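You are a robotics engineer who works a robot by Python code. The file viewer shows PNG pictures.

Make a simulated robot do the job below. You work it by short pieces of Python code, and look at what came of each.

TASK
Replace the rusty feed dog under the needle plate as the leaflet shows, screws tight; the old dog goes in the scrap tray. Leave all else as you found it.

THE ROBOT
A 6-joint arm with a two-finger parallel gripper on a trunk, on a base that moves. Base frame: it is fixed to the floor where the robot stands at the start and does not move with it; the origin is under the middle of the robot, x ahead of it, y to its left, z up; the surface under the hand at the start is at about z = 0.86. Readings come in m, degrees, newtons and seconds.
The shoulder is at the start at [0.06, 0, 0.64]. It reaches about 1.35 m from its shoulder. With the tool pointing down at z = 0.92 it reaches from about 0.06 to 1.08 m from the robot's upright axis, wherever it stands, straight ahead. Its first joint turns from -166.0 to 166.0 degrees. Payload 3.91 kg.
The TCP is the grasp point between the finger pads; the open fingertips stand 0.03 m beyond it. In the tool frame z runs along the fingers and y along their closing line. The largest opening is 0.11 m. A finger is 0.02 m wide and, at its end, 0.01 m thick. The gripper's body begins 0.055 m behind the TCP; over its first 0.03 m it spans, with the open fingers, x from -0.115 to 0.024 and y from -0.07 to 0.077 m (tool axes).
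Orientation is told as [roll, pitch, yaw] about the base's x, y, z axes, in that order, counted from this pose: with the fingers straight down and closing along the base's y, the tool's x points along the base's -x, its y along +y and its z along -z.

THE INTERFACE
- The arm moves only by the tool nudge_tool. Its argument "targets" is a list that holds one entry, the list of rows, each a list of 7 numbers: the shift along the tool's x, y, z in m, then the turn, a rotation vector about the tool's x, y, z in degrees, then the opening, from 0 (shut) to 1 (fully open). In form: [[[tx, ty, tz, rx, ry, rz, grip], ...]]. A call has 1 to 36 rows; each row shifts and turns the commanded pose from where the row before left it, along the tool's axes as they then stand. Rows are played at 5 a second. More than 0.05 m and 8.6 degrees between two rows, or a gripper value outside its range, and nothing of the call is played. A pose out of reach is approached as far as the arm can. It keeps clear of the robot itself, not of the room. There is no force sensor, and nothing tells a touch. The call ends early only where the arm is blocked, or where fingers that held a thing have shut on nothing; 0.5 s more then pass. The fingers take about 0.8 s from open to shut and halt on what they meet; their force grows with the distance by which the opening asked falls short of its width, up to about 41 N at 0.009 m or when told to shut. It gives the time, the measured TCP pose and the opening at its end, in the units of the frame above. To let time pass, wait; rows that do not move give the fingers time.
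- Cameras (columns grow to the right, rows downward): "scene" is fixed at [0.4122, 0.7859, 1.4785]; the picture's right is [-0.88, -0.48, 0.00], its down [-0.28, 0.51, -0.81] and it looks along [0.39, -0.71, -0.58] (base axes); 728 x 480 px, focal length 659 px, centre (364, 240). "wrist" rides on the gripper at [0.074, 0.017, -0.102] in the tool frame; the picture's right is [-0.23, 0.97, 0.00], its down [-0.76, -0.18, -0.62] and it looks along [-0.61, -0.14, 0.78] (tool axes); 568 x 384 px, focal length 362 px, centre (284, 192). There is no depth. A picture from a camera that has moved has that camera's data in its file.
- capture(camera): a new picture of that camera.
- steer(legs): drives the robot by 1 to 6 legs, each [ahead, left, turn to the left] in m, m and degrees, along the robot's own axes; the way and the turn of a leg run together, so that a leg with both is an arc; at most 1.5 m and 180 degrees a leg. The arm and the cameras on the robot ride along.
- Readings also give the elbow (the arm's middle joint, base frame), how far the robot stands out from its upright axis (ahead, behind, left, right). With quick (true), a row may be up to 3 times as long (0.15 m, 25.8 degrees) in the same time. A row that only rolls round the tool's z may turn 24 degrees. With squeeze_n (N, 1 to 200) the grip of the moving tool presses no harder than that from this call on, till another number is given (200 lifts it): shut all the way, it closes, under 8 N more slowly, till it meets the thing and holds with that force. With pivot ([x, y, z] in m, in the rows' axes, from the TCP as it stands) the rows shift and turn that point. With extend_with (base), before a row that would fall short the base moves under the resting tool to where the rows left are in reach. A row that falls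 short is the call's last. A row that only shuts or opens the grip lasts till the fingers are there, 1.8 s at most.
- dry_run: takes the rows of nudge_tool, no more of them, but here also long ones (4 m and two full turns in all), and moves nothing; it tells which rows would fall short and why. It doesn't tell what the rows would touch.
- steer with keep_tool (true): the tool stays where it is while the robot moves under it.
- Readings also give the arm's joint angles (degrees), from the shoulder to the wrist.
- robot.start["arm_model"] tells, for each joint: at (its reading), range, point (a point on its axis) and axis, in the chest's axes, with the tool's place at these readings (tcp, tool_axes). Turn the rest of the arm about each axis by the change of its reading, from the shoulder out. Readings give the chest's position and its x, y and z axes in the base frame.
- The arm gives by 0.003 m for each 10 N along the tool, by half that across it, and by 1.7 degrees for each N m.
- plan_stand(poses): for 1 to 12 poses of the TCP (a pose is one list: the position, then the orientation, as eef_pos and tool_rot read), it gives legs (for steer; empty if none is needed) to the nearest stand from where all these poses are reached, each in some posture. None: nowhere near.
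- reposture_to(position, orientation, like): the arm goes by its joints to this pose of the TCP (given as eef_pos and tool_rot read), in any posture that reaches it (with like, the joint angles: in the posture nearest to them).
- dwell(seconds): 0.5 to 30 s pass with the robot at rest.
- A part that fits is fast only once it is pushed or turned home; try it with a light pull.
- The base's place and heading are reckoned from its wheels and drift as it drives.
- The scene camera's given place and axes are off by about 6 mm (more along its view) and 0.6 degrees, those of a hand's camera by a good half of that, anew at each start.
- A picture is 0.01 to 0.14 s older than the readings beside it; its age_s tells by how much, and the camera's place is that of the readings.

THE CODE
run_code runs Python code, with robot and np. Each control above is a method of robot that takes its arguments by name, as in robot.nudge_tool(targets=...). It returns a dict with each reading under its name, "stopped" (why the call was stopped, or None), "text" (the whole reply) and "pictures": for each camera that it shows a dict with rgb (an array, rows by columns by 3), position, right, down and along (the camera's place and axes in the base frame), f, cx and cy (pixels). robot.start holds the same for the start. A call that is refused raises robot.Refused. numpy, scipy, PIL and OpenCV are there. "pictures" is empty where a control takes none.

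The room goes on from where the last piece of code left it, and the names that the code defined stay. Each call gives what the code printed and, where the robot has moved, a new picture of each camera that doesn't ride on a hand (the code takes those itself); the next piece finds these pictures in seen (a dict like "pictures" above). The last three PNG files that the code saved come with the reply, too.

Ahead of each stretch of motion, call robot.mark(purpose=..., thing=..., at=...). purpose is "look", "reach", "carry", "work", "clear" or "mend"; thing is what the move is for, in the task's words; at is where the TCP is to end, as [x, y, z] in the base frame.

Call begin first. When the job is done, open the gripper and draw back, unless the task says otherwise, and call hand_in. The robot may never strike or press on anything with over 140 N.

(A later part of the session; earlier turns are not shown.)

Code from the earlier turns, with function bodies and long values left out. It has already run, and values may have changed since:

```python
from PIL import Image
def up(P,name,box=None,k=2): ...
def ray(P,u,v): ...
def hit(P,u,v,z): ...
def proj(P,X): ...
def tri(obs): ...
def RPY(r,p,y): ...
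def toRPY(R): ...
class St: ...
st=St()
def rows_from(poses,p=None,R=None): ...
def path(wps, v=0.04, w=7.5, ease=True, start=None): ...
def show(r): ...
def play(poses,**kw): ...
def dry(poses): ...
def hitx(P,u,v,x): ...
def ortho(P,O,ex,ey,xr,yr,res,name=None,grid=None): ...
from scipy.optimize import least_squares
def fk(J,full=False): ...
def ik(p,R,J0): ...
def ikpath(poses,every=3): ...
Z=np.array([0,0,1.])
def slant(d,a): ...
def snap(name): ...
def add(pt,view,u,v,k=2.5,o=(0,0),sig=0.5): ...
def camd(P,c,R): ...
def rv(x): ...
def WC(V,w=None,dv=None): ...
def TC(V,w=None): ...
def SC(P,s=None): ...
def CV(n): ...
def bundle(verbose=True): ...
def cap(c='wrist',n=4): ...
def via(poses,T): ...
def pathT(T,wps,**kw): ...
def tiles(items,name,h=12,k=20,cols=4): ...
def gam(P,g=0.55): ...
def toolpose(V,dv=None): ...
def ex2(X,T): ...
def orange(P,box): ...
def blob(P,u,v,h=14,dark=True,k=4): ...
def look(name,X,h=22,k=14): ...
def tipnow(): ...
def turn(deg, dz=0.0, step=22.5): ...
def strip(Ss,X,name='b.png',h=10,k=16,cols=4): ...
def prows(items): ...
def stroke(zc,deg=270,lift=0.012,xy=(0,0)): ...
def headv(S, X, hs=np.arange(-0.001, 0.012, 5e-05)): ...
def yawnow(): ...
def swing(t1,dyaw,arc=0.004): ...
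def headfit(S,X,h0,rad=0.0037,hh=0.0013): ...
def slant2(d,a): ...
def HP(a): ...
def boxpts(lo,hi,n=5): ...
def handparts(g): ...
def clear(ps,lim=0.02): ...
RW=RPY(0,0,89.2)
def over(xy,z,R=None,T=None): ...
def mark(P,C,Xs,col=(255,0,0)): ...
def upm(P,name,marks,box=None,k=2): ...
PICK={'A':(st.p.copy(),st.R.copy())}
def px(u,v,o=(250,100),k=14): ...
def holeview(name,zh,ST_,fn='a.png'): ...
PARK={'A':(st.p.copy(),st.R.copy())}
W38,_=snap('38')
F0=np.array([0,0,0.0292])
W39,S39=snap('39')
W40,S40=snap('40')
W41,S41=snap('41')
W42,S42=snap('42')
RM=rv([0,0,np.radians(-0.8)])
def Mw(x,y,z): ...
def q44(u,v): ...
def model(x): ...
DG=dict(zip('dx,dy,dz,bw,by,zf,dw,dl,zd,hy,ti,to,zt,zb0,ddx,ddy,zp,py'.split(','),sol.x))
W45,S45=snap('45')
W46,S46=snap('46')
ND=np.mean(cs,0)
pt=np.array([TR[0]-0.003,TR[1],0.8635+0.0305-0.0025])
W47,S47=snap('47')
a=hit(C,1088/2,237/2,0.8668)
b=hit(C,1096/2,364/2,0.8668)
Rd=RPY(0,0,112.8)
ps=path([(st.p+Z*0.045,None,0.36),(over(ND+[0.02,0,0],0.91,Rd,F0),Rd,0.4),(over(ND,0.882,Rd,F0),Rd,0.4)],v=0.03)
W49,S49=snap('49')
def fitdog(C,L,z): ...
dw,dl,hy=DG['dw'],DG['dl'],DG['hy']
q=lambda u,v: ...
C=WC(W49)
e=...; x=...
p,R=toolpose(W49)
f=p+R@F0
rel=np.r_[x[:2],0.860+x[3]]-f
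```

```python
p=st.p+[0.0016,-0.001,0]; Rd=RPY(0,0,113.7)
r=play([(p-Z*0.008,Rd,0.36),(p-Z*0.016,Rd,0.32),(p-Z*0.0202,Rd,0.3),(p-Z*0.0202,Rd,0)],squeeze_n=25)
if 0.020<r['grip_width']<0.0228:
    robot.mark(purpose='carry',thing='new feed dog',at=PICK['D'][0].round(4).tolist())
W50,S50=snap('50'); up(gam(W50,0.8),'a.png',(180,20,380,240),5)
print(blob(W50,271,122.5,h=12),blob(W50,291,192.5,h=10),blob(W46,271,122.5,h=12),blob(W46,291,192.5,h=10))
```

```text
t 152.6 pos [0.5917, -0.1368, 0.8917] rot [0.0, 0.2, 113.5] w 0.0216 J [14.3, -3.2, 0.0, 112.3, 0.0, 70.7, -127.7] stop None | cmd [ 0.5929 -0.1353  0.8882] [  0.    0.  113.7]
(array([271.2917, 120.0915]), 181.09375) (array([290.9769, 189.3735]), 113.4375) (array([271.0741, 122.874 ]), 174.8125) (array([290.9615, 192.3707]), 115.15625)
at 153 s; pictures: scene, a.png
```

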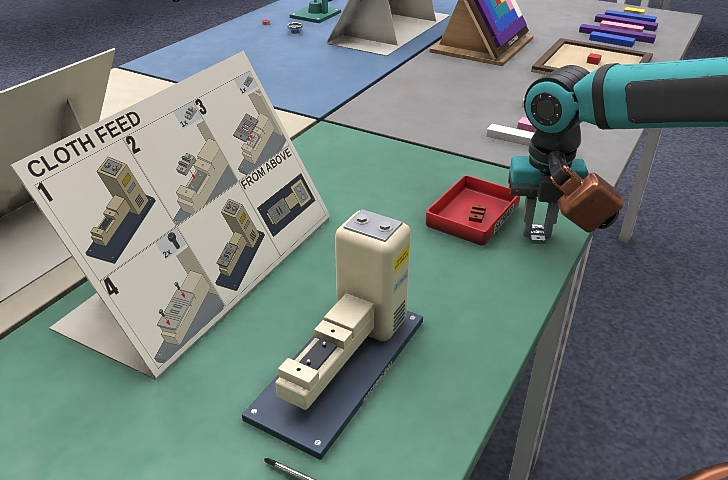

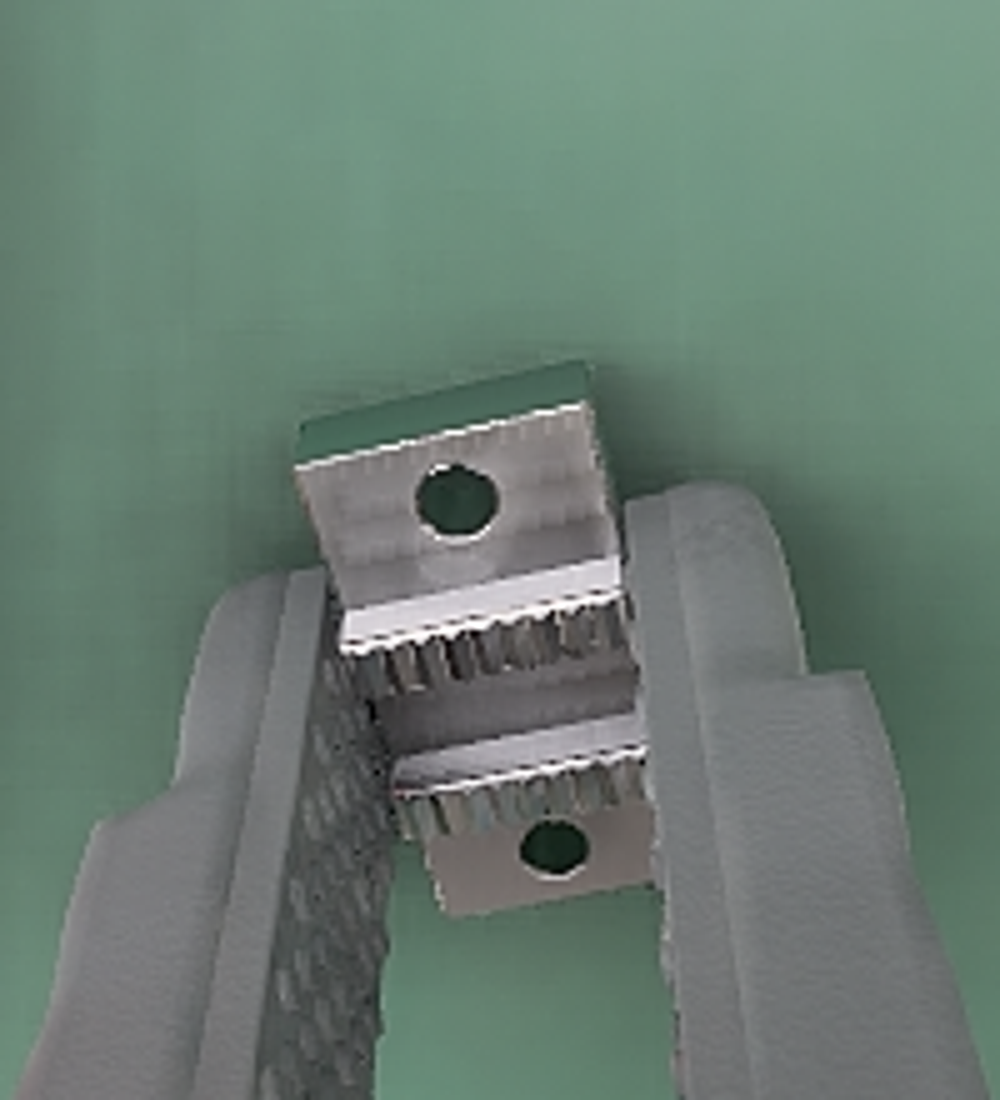

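```python
pd=PICK['D'][0]+[0,0.0007,0.0008]
ps=path([(st.p+[0,0.005,0.04],None,0),((0.592,0.03,0.985),RPY(0,0,98),0),((0.597,0.26,1.005),RW,0),((0.64,0.318,1.0),RW,0),(pd+[-0.008,0,0.034],RW,0),(pd+Z*0.012,RW,0)]); clear(ps)
r=play(ps)
W51,S51=snap('51'); W51['rgb']=cap(n=8)['rgb']; up(gam(W51,0.7),'a.png',(180,20,380,240),5)
for V in (W45,W46,W51):
    C=WC(V); p,R=toolpose(V); q0=proj(C,Mw(0,-0.036,0.9345)); b,a=blob(V,*q0,h=14); print(b,a,p,V['cp'],hit(C,*b,0.9345)-p,toRPY(R))
```

```text
clear {('f1', 'table'): (0.0183, 0), ('f2', 'table'): (0.0183, 0), ('f1', 'arm'): (0.0003, 16), ('f2', 'arm'): (0.0003, 16)}
t 157.1 pos [0.7252, 0.3253, 0.9686] rot [-0.3, 0.0, 89.0] w 0.0216 J [-26.1, 13.8, 0.0, 83.9, -0.2, 81.9, -62.9] stop None | cmd [0.7248 0.3244 0.9668] [ 0.   0.  89.2]
[255.7398  70.9909] 204.09375 [0.7226 0.3243 0.9558] [0.7248 0.3237 0.954 ] [-0.0006 -0.0354 -0.0213] [ 0.019   0.1857 89.0548]
[257.3751  46.5408] 149.25 [0.7226 0.324  0.9843] [0.7248 0.3237 0.982 ] [ 0.0006 -0.035  -0.0498] [-0.0521  0.2327 89.0425]
[259.5644  53.2623] 185.03125 [0.7242 0.3254 0.9687] [0.7248 0.3244 0.9668] [-0.0015 -0.0367 -0.0342] [-0.2315  0.0571 89.072 ]
at 157 s; pictures: scene, a.png
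```

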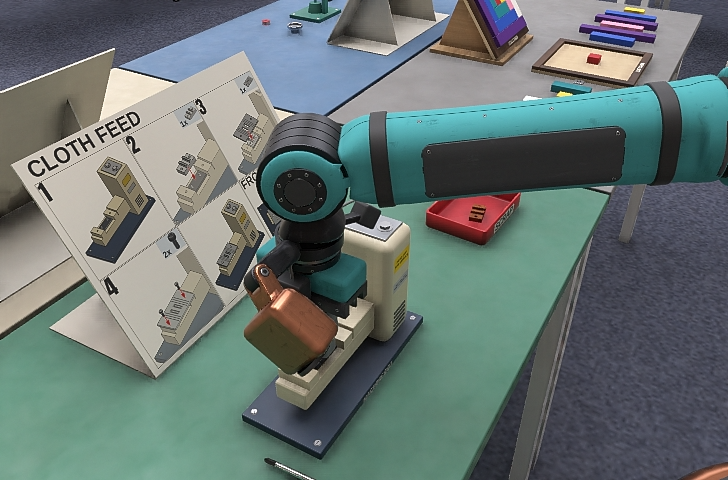

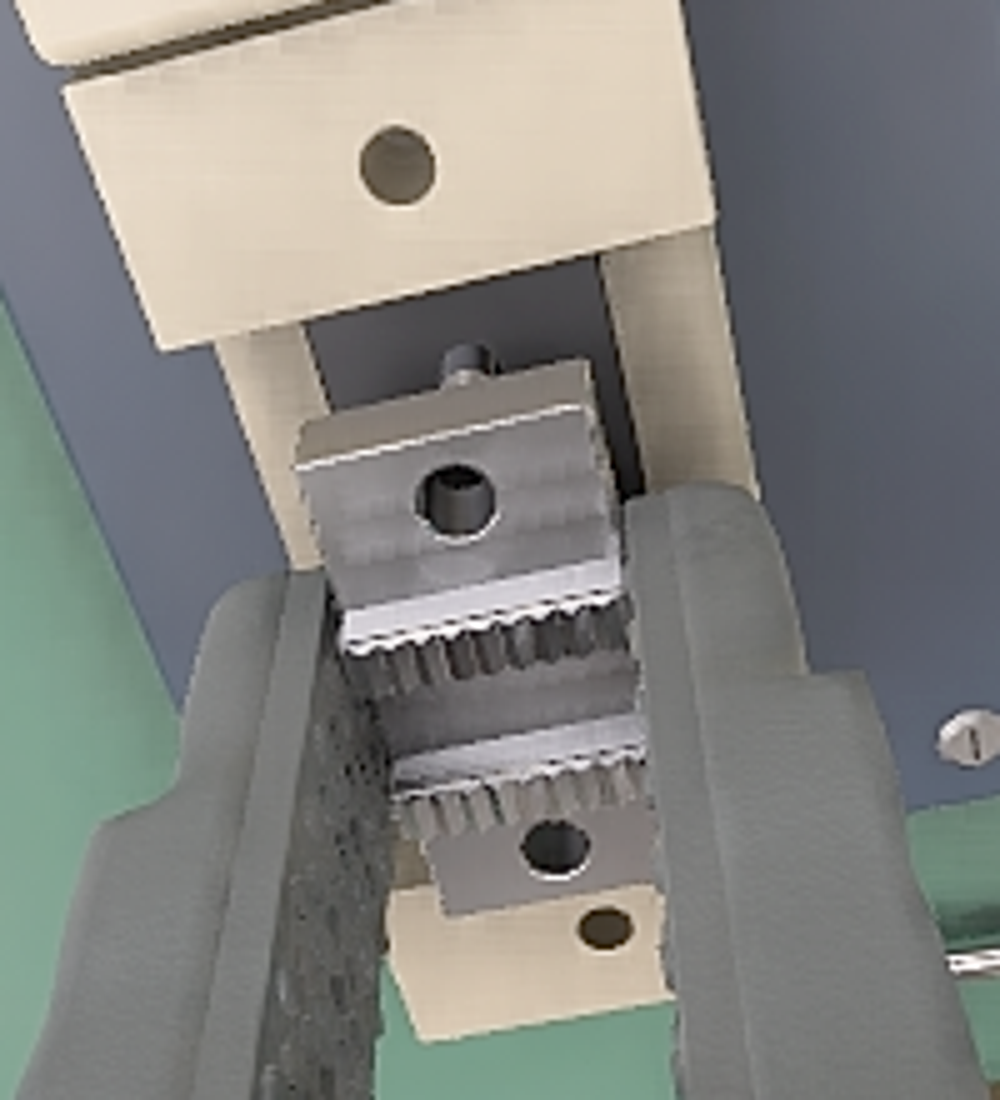

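```python
def dogoff(V,zt,q1,q2):
    C=WC(V); p,R=toolpose(V); T=TC(V)
    h=[hit(C,*blob(V,*proj(C,Mw(0,s*0.036,0.9345)),h=13 if s<0 else 8)[0],0.9345) for s in (-1,1)]
    d=[p+R@hit(T,*q,zt) for q in (q1,q2)]
    print('holes',np.linalg.norm(h[1]-h[0]),'dog',np.linalg.norm(d[1]-d[0]),'yaw',np.degrees(np.arctan2(*(h[1]-h[0])[[1,0]])-np.arctan2(*(d[1]-d[0])[[1,0]])))
    return (h[0]+h[1]-d[0]-d[1])/2
print(dogoff(W45,0.0225,(271.07,122.87),(290.96,192.37)))
qn=((271.3,120.1),(290.98,189.37))
e=dogoff(W51,0.0235,*qn); print(e)
assert np.abs(e[:2]).max()<0.003
r=play([(st.p+[e[0],e[1],-0.005],st.R,0)])
W52,S52=snap('52'); up(gam(W52,0.7),'a.png',(180,20,380,240),5); e=dogoff(W52,0.0235,*qn); print(e)
```

```text
holes 0.07175200340494892 dog 0.032925326860439946 yaw 0.01625767003755172
[-0.     -0.0003  0.0012]
holes 0.07219171635499438 dog 0.032703827569969576 yaw 0.04641139539132075
[-0.0008 -0.0008 -0.0107]
t 157.9 pos [0.723, 0.3225, 0.9637] rot [-0.3, 0.0, 89.0] w 0.0216 J [-26.1, 13.6, 0.0, 84.5, -0.2, 81.4, -62.9] stop None | cmd [0.7239 0.3236 0.9618] [ 0.   0.  89.2]
holes 0.07166339021965579 dog 0.03270382756996958 yaw 0.007216022458312591
[ 0.0003  0.     -0.0054]
at 158 s; pictures: scene, a.png
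```

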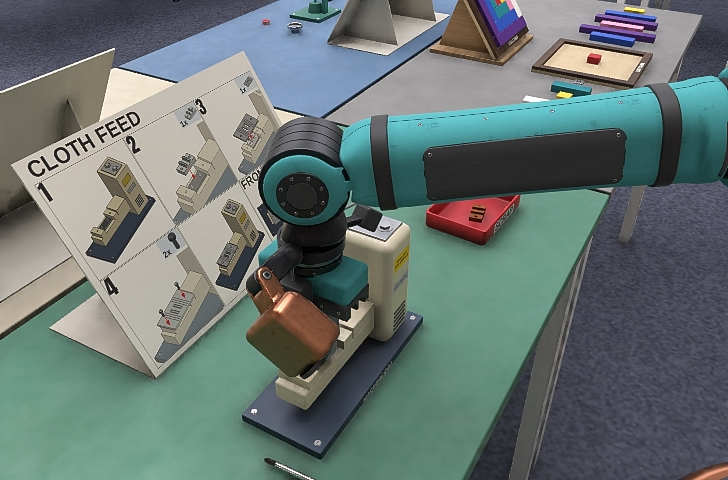

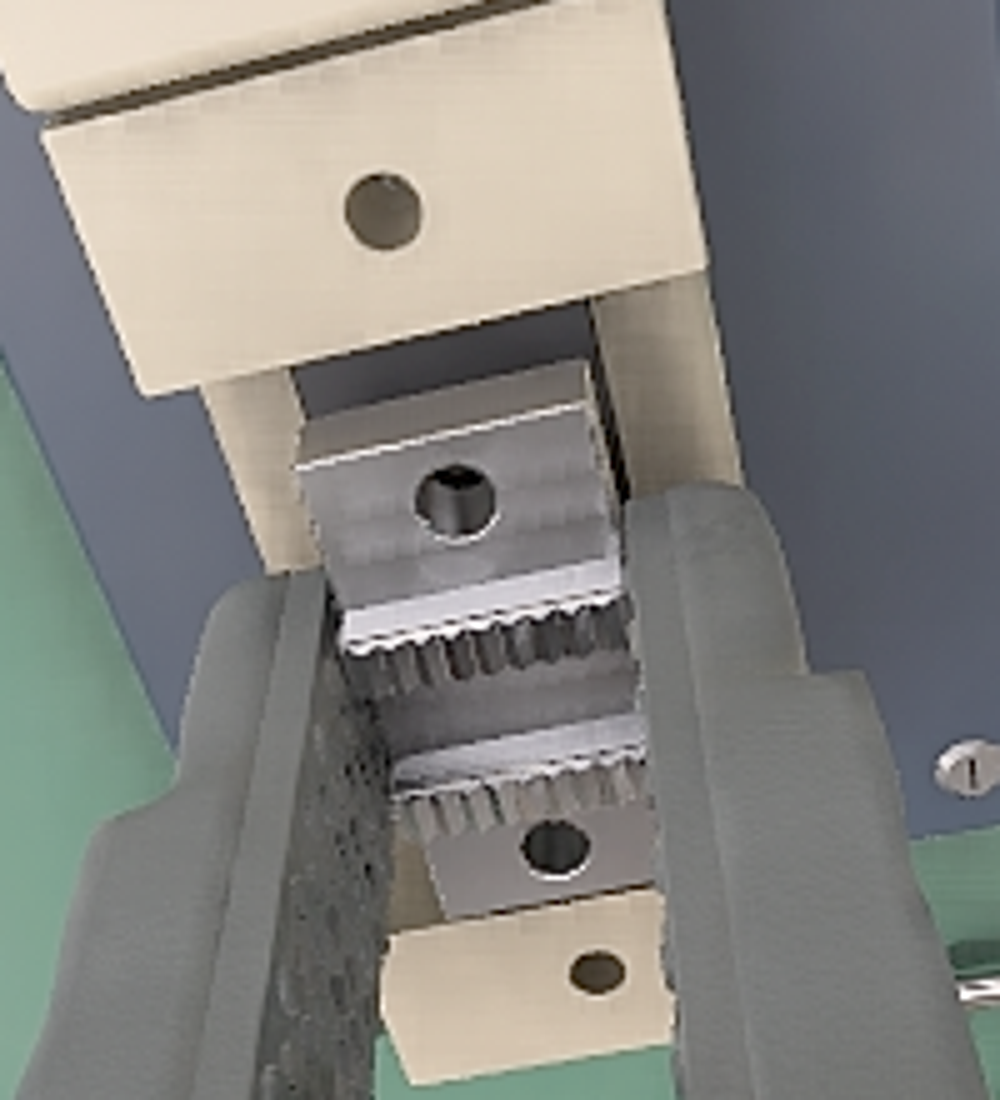

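```python
robot.mark(purpose='work',thing='new feed dog',at=(st.p-Z*0.007).round(4).tolist())
p=st.p+[0.0002,0.0002,0]
r=play([(p-Z*z,st.R,0) for z in (0.003,0.006,0.0095)])
W53,S53=snap('53'); up(gam(W53,0.7),'a.png',(180,20,380,240),5); e=dogoff(W53,0.0235,*qn); print(e,toolpose(W53)[0])
```

```text
t 158.7 pos [0.7232, 0.3225, 0.9584] rot [-0.4, 0.0, 89.0] w 0.0216 J [-26.1, 13.7, 0.0, 85.2, -0.2, 80.7, -62.9] stop None | cmd [0.7241 0.3238 0.9523] [ 0.   0.  89.2]
holes 0.0717046581053523 dog 0.03270382756996956 yaw 0.09409671758220035
[0.0005 0.0005 0.0005] [0.7222 0.3241 0.9575]
at 159 s; pictures: scene, a.png
```

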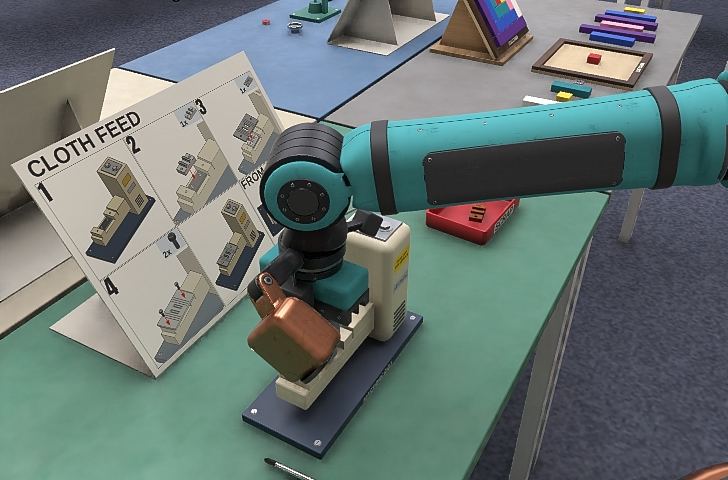

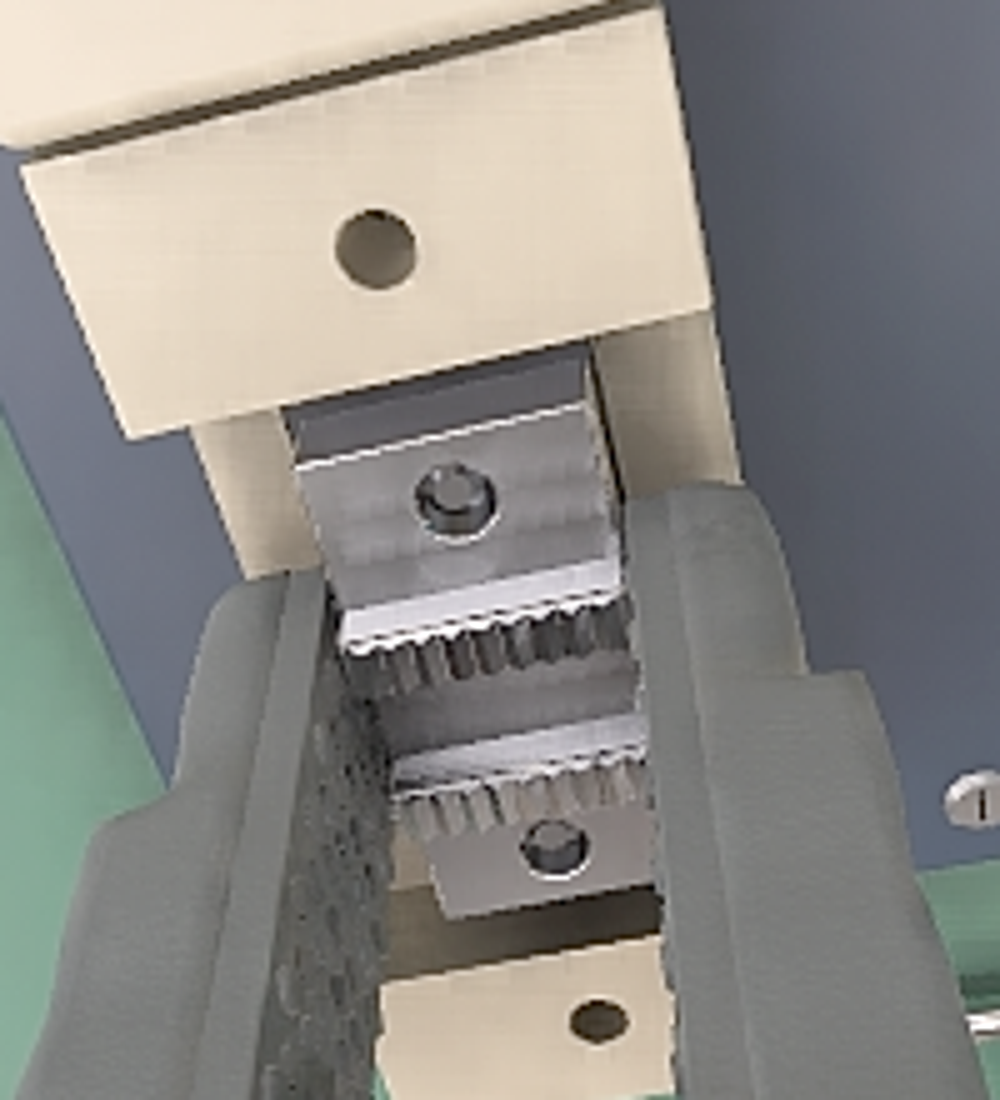

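```python
robot.mark(purpose='clear',thing='new feed dog',at=(st.p+Z*0.024).round(4).tolist())
p=st.p+[0.0002,0.0002,0.0025]
r=play([(p,st.R,0),(p,st.R,0.32),(p+Z*0.008,st.R,0.36),(p+Z*0.021,st.R,0.42)])
W54,S54=snap('54'); W54['rgb']=cap(n=8)['rgb']; up(gam(W54,0.7),'a.png',(200,20,370,220),6)
```

```text
t 160.1 pos [0.7232, 0.3236, 0.9782] rot [-0.2, 0.2, 89.0] w 0.0463 J [-26.1, 13.6, 0.0, 83.0, -0.2, 83.0, -62.9] stop None | cmd [0.7243 0.324  0.9758] [ 0.   0.  89.2]
at 160 s; pictures: scene, a.png
```

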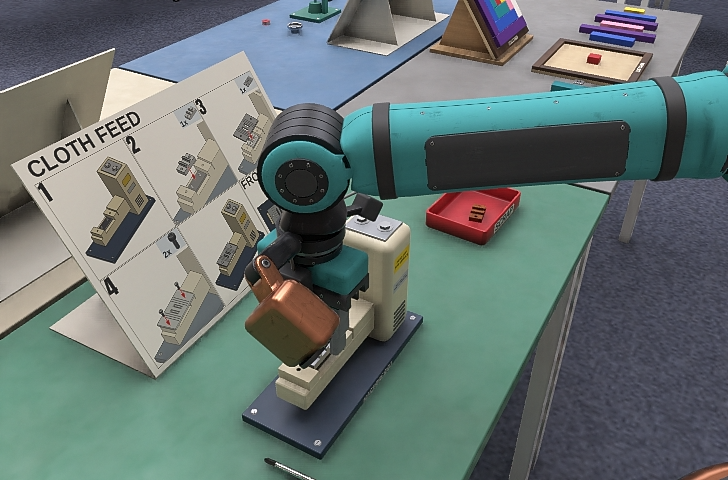

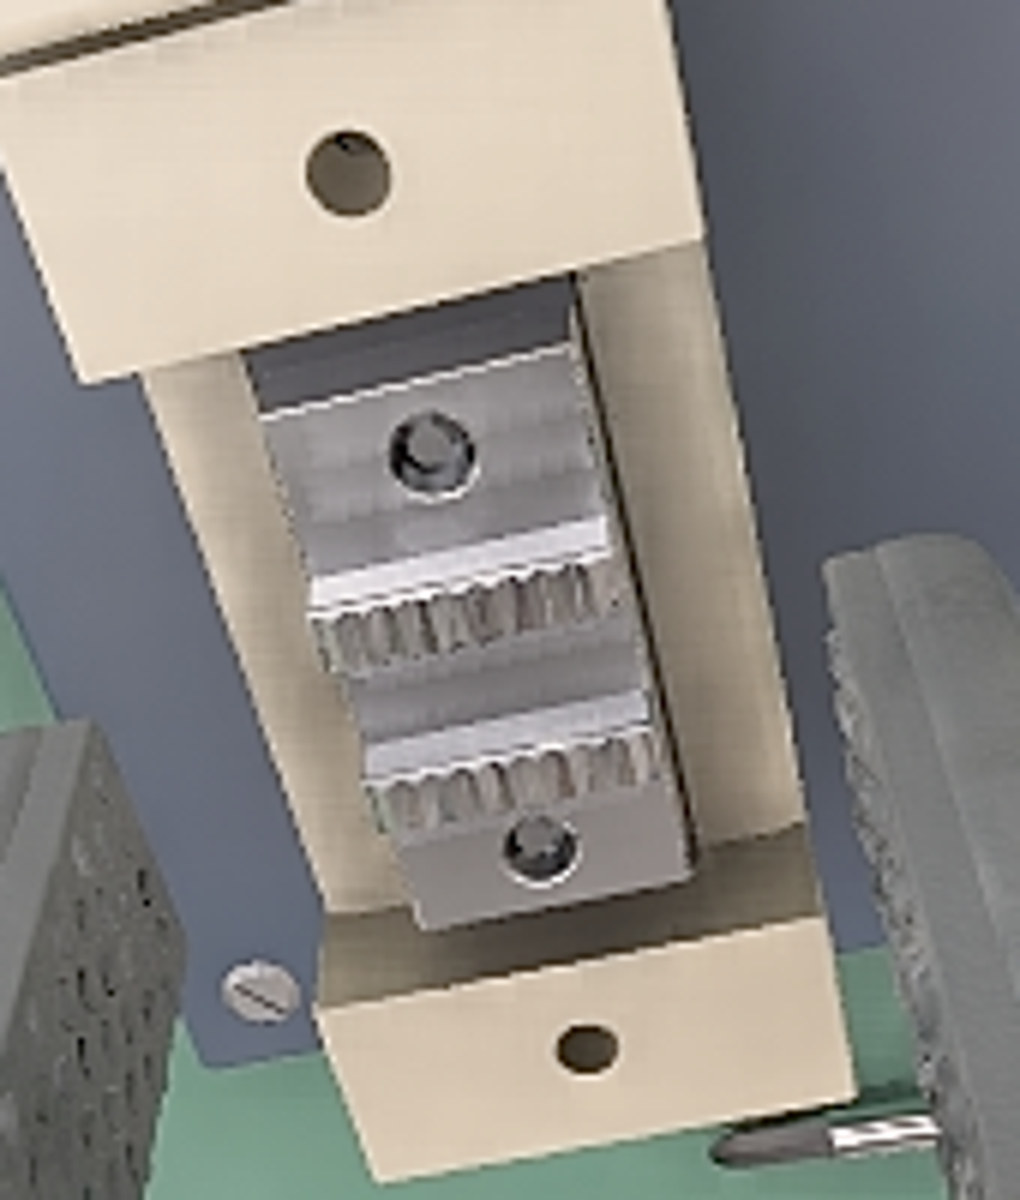

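```python
pr=PARK['P'][0]
robot.mark(purpose='reach',thing='needle plate',at=pr.round(4).tolist())
ps=path([(st.p+[-0.015,0.09,0.006],None,0.6),(pr+[0,-0.004,0.04],None,0.64),(pr+Z*0.012,None,0.64)])+[(pr+Z*0.003,RW,0.64),(pr,RW,0.62),(pr,RW,0)]; clear(ps[:-1])
r=play(ps,squeeze_n=20)
W55,S55=snap('55'); up(W55,'a.png',k=2)
for V in (W40,W41,W42,W55): print(blob(V,254.7,68.7,h=14),blob(V,299.7,228.3,h=10))
```

```text
clear {('f1', 'arm'): (0.0106, 0), ('f2', 'arm'): (0.0106, 0), ('f1', 'table'): (0.0048, 8), ('f2', 'table'): (0.0048, 8)}
t 162.9 pos [0.6671, 0.5199, 0.8958] rot [0.0, 0.3, 89.4] w 0.056 J [-40.7, 20.5, 0.0, 82.1, -0.3, 77.3, -48.7] stop None | cmd [0.6675 0.52   0.8938] [ 0.   0.  89.2]
(array([254.7076,  69.0651]), 294.8125) (array([299.7766, 228.1993]), 97.71875)
(array([254.5665,  68.8914]), 276.9375) (array([299.6826, 229.0135]), 79.09375)
(array([254.6585,  68.87  ]), 296.09375) (array([299.8147, 228.3244]), 96.25)
(array([254.405 ,  70.6241]), 302.125) (array([299.8521, 230.7897]), 99.875)
at 163 s; pictures: scene, a.png
```

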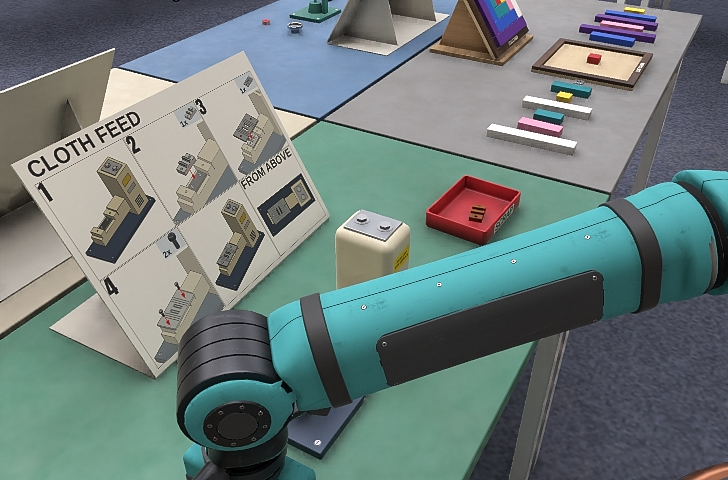

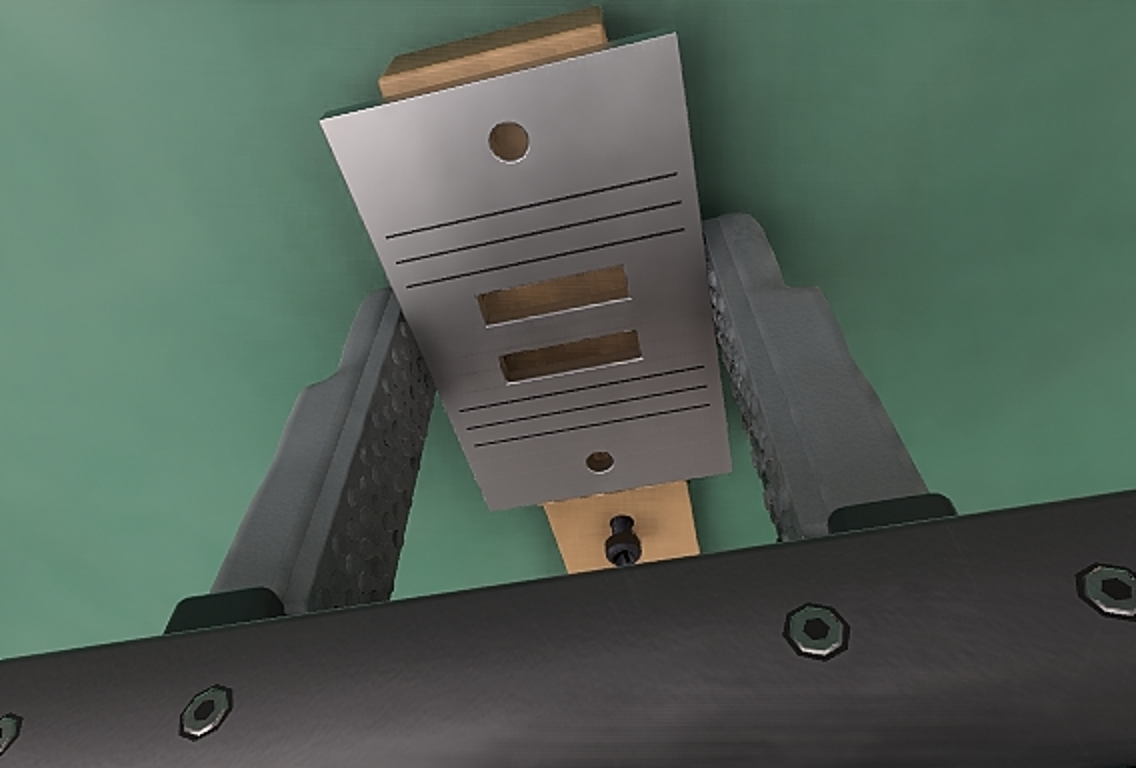

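```python
def inhand(V,q1,q2,L):
    T=TC(V); s=least_squares(lambda z:np.linalg.norm(hit(T,*q1,z[0])-hit(T,*q2,z[0]))-L,[0.02],x_scale=0.001,gtol=1e-14); z=s.x[0]; return hit(T,*q1,z),hit(T,*q2,z)
h0=inhand(W40,(254.7,69.0),(299.8,228.25),0.072); h1=inhand(W55,(254.4,70.62),(299.85,230.79),0.072); print(h0,h1)
dh=RW@((h1[0]+h1[1]-h0[0]-h0[1])/2); print(dh)
pp=PICK['P'][0]-dh
robot.mark(purpose='carry',thing='needle plate',at=pp.round(4).tolist())
ps=path([(st.p+Z*0.025,None,0),(st.p+[0.012,-0.045,0.085],None,0),(pp+[0,0.015,0.027],None,0),(pp+Z*0.007,None,0)],v=0.035); clear(ps); print([p.round(3).tolist() for p,_,_ in ps])
r=play(ps)
W56,S56=snap('56'); W56['rgb']=cap(n=8)['rgb']; up(W56,'a.png',k=2)
def cover(V,name=None):
    # edges of the arm's cover relative to the TCP, in machine axes
    C=WC(V); p,R=toolpose(V); o=np.r_[p[:2],0.9372]; res=0.00005
    im=ortho(C,o,RM[:,0],RM[:,1],(-0.028,0.028),(-0.060,-0.042),res,name).astype(float); g=im[...,0]
    def cross(prof,lo,hi,sgn):
        d=np.convolve(np.gradient(prof),np.ones(5)/5,'same')*sgn; i=lo+np.argmax(d[lo:hi]); w=np.clip(d[i-8:i+9],0,None); return (np.arange(i-8,i+9)*w).sum()/w.sum()
    yl=-0.060+res*cross(g[:,260:400].mean(1),160,275,-1); yr=-0.060+res*cross(g[:,720:860].mean(1),160,275,-1)
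    j=int((min(yl,yr)+0.060-0.0035)/res); pr_=g[j-10:j+10].mean(0)
    xl=-0.028+res*cross(pr_,60,240,1); xr=-0.028+res*cross(pr_,880,1080,-1)
    return np.array([xl,xr,yl,yr]),RM.T@R
for V,h in ((W39,inhand(W39,blob(W39,252.4,69,h=14)[0],blob(W39,298,228,h=10)[0],0.072)),(W40,h0),(W56,h1)):
    c,R=cover(V,'b.png'); m=np.array([(c[0]+c[1])/2,(c[2]+c[3])/2,0]); print(c*1000,'holes rel cover',(R@h[0]-m)[:2]*1000,(R@h[1]-m)[:2]*1000)
```

```text
(array([0.0369, 0.0002, 0.019 ]), array([-0.0351, -0.0001,  0.019 ])) (array([0.0369, 0.0002, 0.0174]), array([-0.0351, -0.0002,  0.0174]))
[ 0.     -0.0001  0.0016]
clear {('f1', 'arm'): (0.0, 8), ('f2', 'arm'): (0.0, 8)}
[[0.668, 0.52, 0.911], [0.672, 0.505, 0.939], [0.677, 0.485, 0.965], [0.685, 0.459, 0.979], [0.695, 0.428, 0.98], [0.706, 0.396, 0.98], [0.717, 0.364, 0.981], [0.725, 0.335, 0.974], [0.725, 0.325, 0.961]]
t 165.2 pos [0.7247, 0.3254, 0.9639] rot [0.0, 0.2, 89.0] w 0.056 J [-26.2, 13.9, 0.0, 84.3, -0.3, 81.8, -62.7] stop None | cmd [0.725  0.325  0.9611] [ 0.   0.  89.2]
[-20.1819  21.5846 -48.3177 -48.3888] holes rel cover [ 0.1027 11.5934] [ 0.3607 83.5924]
[-20.7762  20.6741 -48.7202 -48.7958] holes rel cover [-0.0919 11.7733] [ 0.2055 83.771 ]
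[-15.8271  20.1755 -48.939  -49.0133] holes rel cover [-2.6122 11.9259] [-1.8472 83.9201]
at 165 s; pictures: scene, a.png, b.png
```

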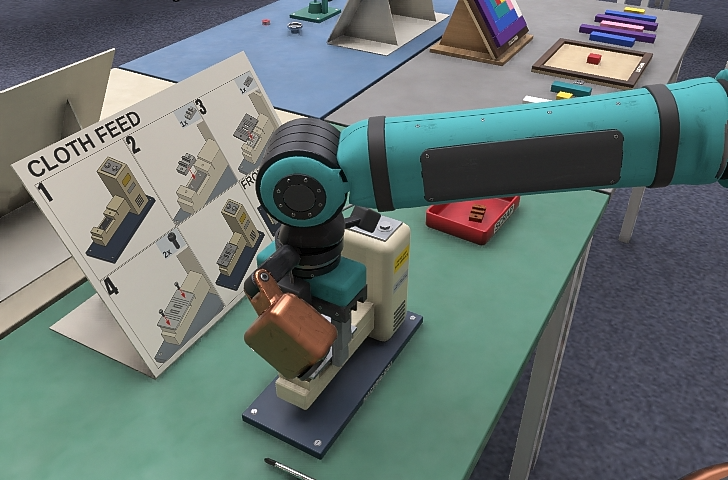

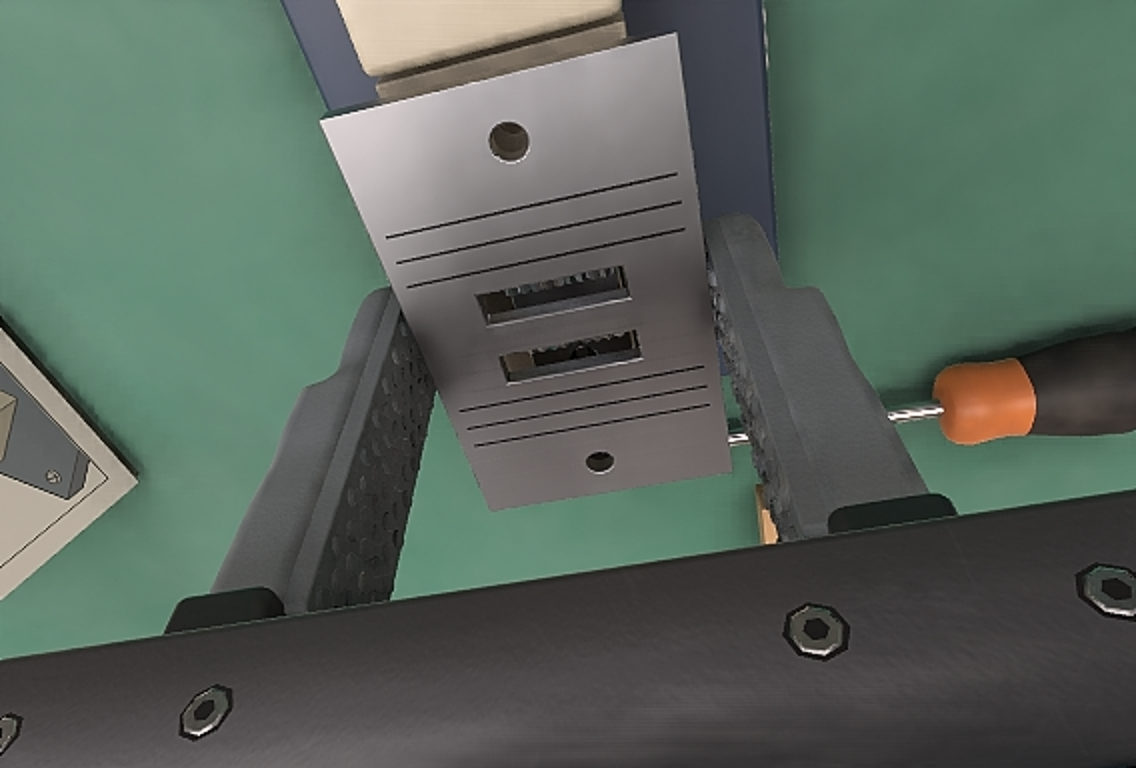

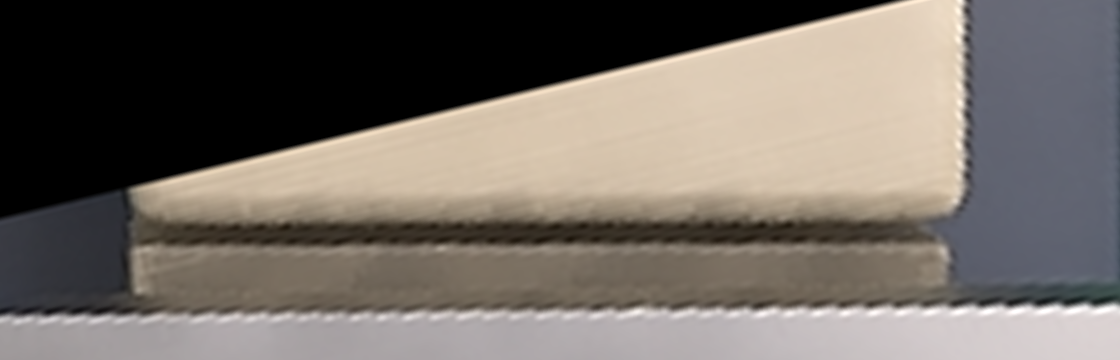

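```python
p=st.p+[-0.0002,-0.0003,0]; R=RPY(0,0,89.52)
r=play([(p-Z*z,R,0) for z in (0.002,0.0045,0.007)])
W57,S57=snap('57'); W57['rgb']=cap(n=8)['rgb']; up(W57,'a.png',k=2); print(toolpose(W57)[0],toolpose(W40)[0]-dh)
def platerel(V):
    C=WC(V); h=inhand(V,blob(V,*proj(C,Mw(0,-0.036,0.9378)),h=15)[0],blob(V,*proj(C,Mw(0,0.036,0.9378)),h=11)[0],0.072)
    c,R=cover(V); m=np.array([c[1]-0.0208,(c[2]+c[3])/2,0]); print(c*1000,h[0][2],'holes rel cover',(R@h[0]-m)[:2]*1000,(R@h[1]-m)[:2]*1000)
platerel(W39); platerel(W57)
tiles([(gam(V,0.5),*q) for V,qs in ((W39,[(252.4,69),(298,228)]),(W57,[(254.4,70.6),(299.85,230.8)])) for q in qs],'b.png',h=14,k=12)
```

```text
t 166.4 pos [0.7245, 0.3248, 0.9567] rot [0.1, 0.4, 89.4] w 0.056 J [-26.2, 13.9, 0.0, 84.9, -0.3, 81.2, -63.2] stop None | cmd [0.7248 0.3247 0.9541] [ 0.   0.  89.5]
[0.7236 0.3251 0.9566] [0.7229 0.3257 0.9556]
[-20.1819  21.5846 -48.3177 -48.3888] 0.019813601649238496 holes rel cover [ 0.0207 11.5959] [ 0.2721 83.5949]
[-21.0437  20.6388 -48.4886 -48.5522] 0.01738612877145844 holes rel cover [ 0.0412 11.4833] [ 0.1493 83.481 ]
at 166 s; pictures: scene, a.png, b.png
```

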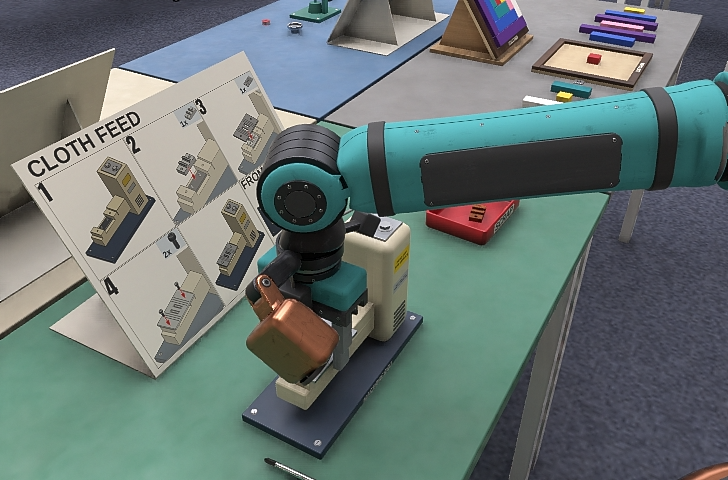

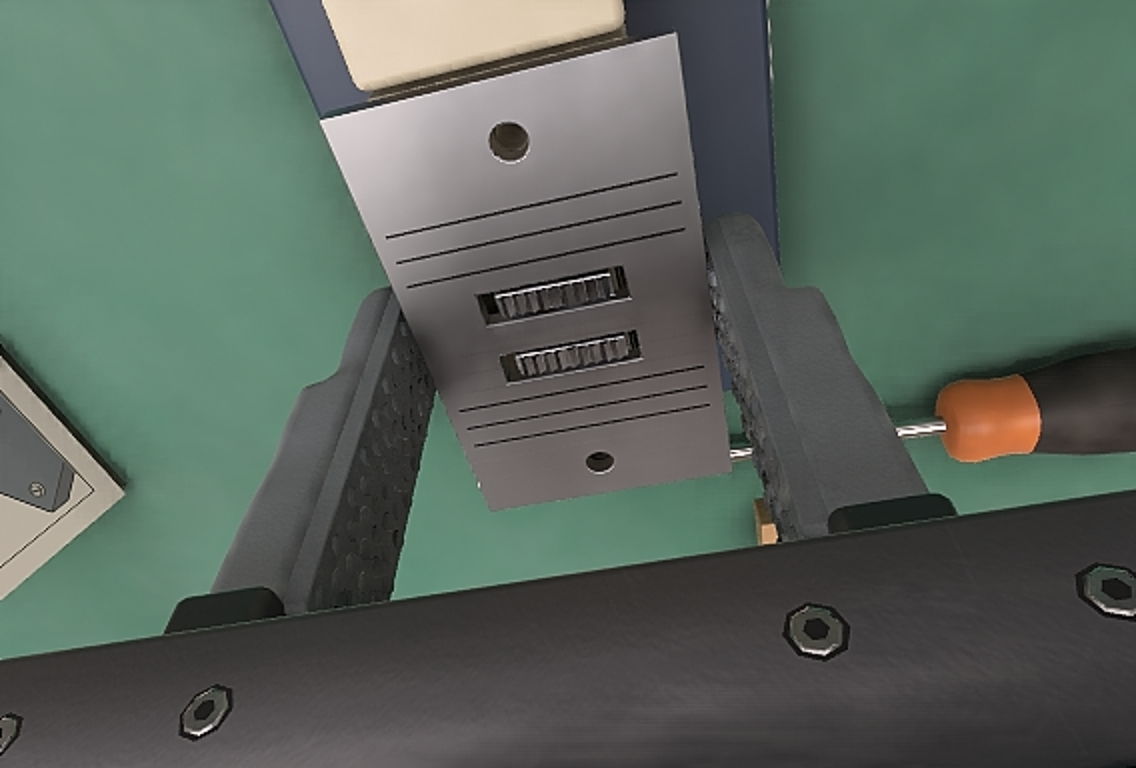

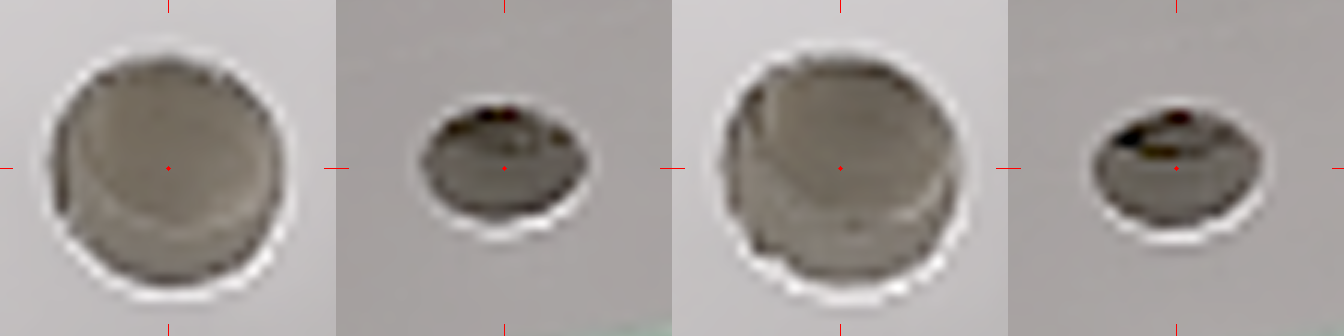

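```python
p=st.p+[0.0001,0.0001,-0.002]
r=play([(p,st.R,0)])
W58,_=snap('58'); platerel(W58)
robot.mark(purpose='clear',thing='needle plate',at=(st.p+Z*0.025).round(4).tolist())
r=play([(p,st.R,0.64)])
W59,S59=snap('59'); W59['rgb']=cap(n=8)['rgb']; platerel(W59); up(W59,'a.png',k=2)
C=WC(W59)
tiles([(gam(V,0.5),*q) for V,qs in ((W39,[(252.4,69),(298,228)]),(W59,[blob(W59,*proj(C,Mw(0,s*0.036,0.9378)),h=15)[0] for s in (-1,1)])) for q in qs],'b.png',h=14,k=12)
```

```text
t 166.8 pos [0.7244, 0.3244, 0.9559] rot [0.0, 0.3, 89.6] w 0.056 J [-26.1, 13.9, 0.0, 85.0, -0.3, 81.0, -63.3] stop None | cmd [0.7249 0.3248 0.9521] [ 0.   0.  89.5]
[-21.2253  20.3828 -48.3653 -48.3867] 0.017323615324336752 holes rel cover [ 0.4236 11.3506] [ 0.3744 83.3492]
t 167.3 pos [0.7243, 0.3251, 0.9552] rot [0.1, 0.4, 89.3] w 0.0708 J [-26.2, 14.0, 0.0, 85.1, -0.3, 81.0, -63.2] stop None | cmd [0.7249 0.3248 0.9521] [ 0.   0.  89.5]
[-21.7683  20.3096 -48.4137 -48.5306] 0.01545671475149013 holes rel cover [ 0.153  11.0015] [ 0.2832 83.    ]
at 167 s; pictures: scene, a.png, b.png
```

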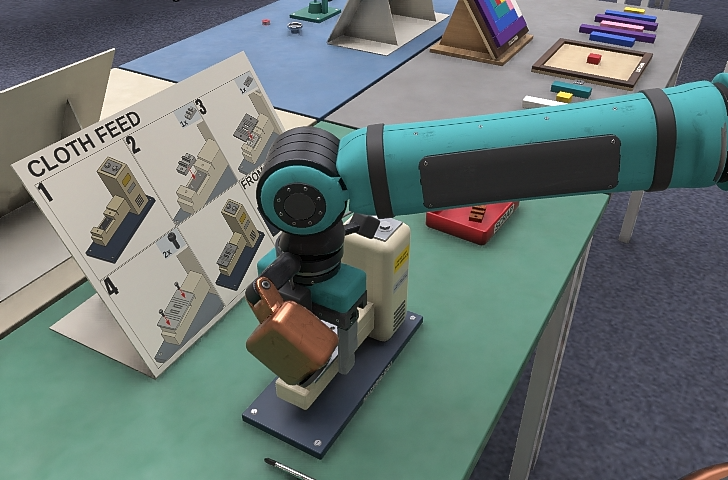

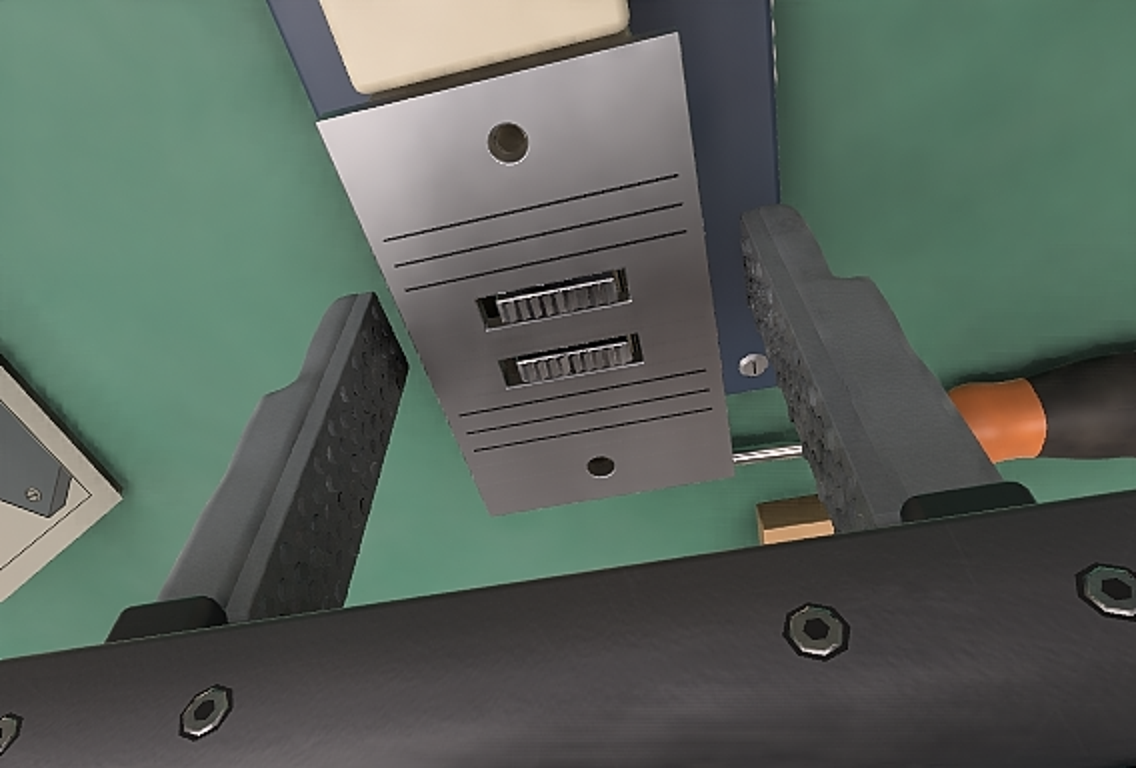

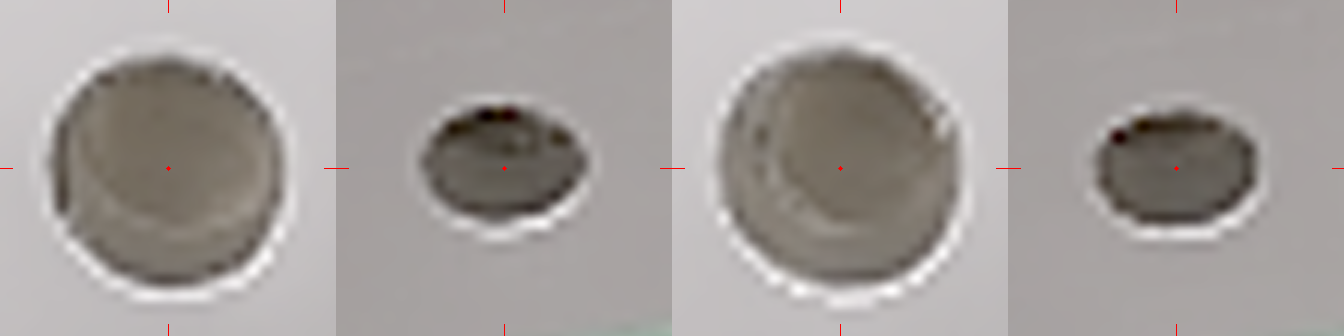

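```python
def platecam(V):
    C=WC(V); p,R=toolpose(V); h=inhand(V,blob(V,*proj(C,Mw(0,-0.036,0.9378)),h=15)[0],blob(V,*proj(C,Mw(0,0.036,0.9378)),h=11)[0],0.072)
    a,b=h; ey=(b-a)/np.linalg.norm(b-a); ex=np.cross(ey,[0,0,-1]); return TC(V),(a+b)/2,ex,ey
ims=[]
for V in (W39,W59):
    T_,o,ex,ey=platecam(V); ortho(gam(T_,0.7),o,-ex,ey,(-0.03,0.03),(-0.054,0.016),0.00009,'a.png',0.005); ims.append(np.array(Image.open('a.png')))
Image.fromarray(np.hstack(ims)).save('a.png')
```

```text
at 167 s; pictures: a.png
```

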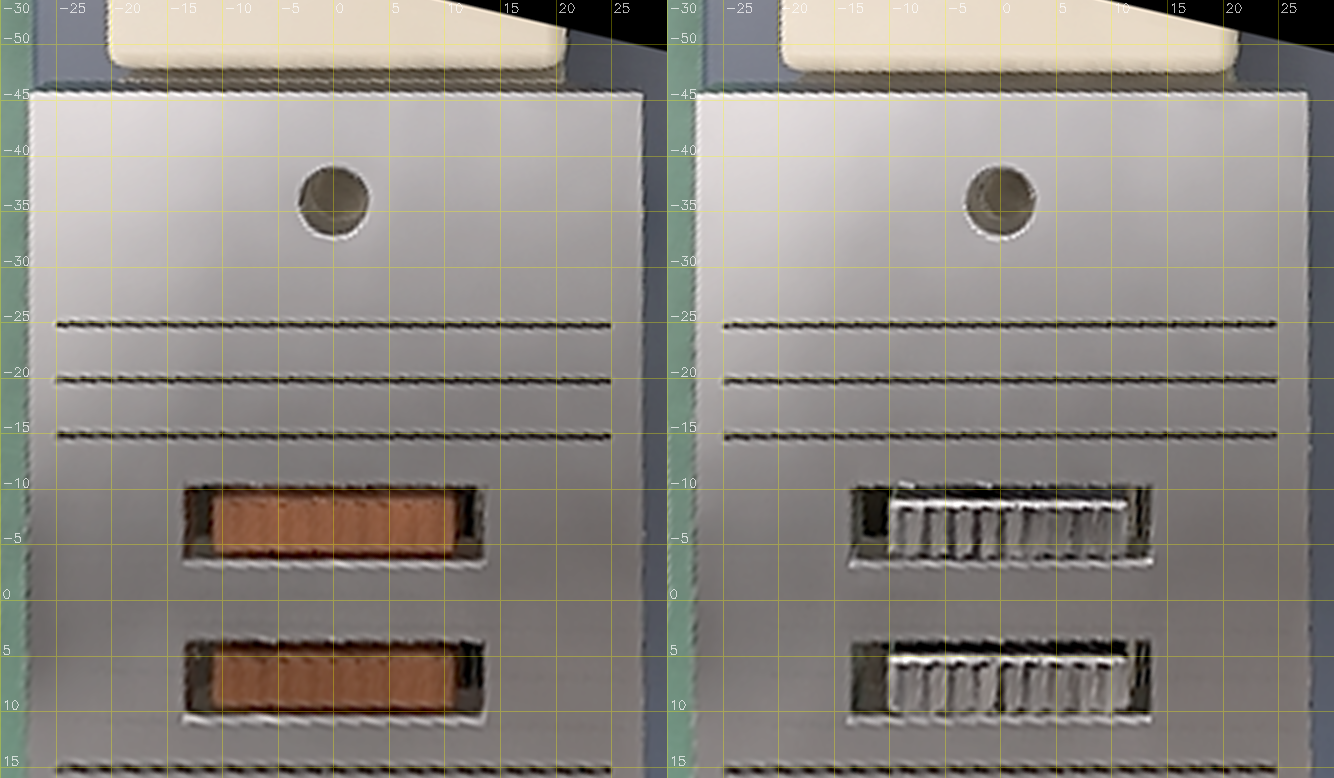

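```python
pb=PARK['B'][0]
robot.mark(purpose='reach',thing='inner plate screw',at=pb.round(4).tolist())
ps=path([(st.p+Z*0.03,None,0.64),((0.70,0.45,0.985),RW,0.35),(pb+[0,-0.006,0.04],RW,0.2),(pb+Z*0.015,RW,0.2)]); clear(ps[1:])
r=play(ps)
W60,_=snap('60'); tiles([(gam(V),280,135) for V in (W38,W60)],'a.png',h=25,k=12); print(blob(W38,279.5,130,h=20),blob(W60,279.5,130,h=20))
```

```text
clear {('f1', 'arm'): (0.0176, 0), ('f2', 'arm'): (0.0161, 0)}
t 169.9 pos [0.6695, 0.5898, 0.9138] rot [-0.2, 0.0, 89.3] w 0.0215 J [-44.2, 25.2, 0.0, 73.1, -0.2, 81.4, -45.0] stop None | cmd [0.6689 0.5911 0.9122] [ 0.   0.  89.2]
(array([279.3835, 129.7128]), 456.75) (array([281.1893, 131.5757]), 454.71875)
at 170 s; pictures: scene, a.png
```

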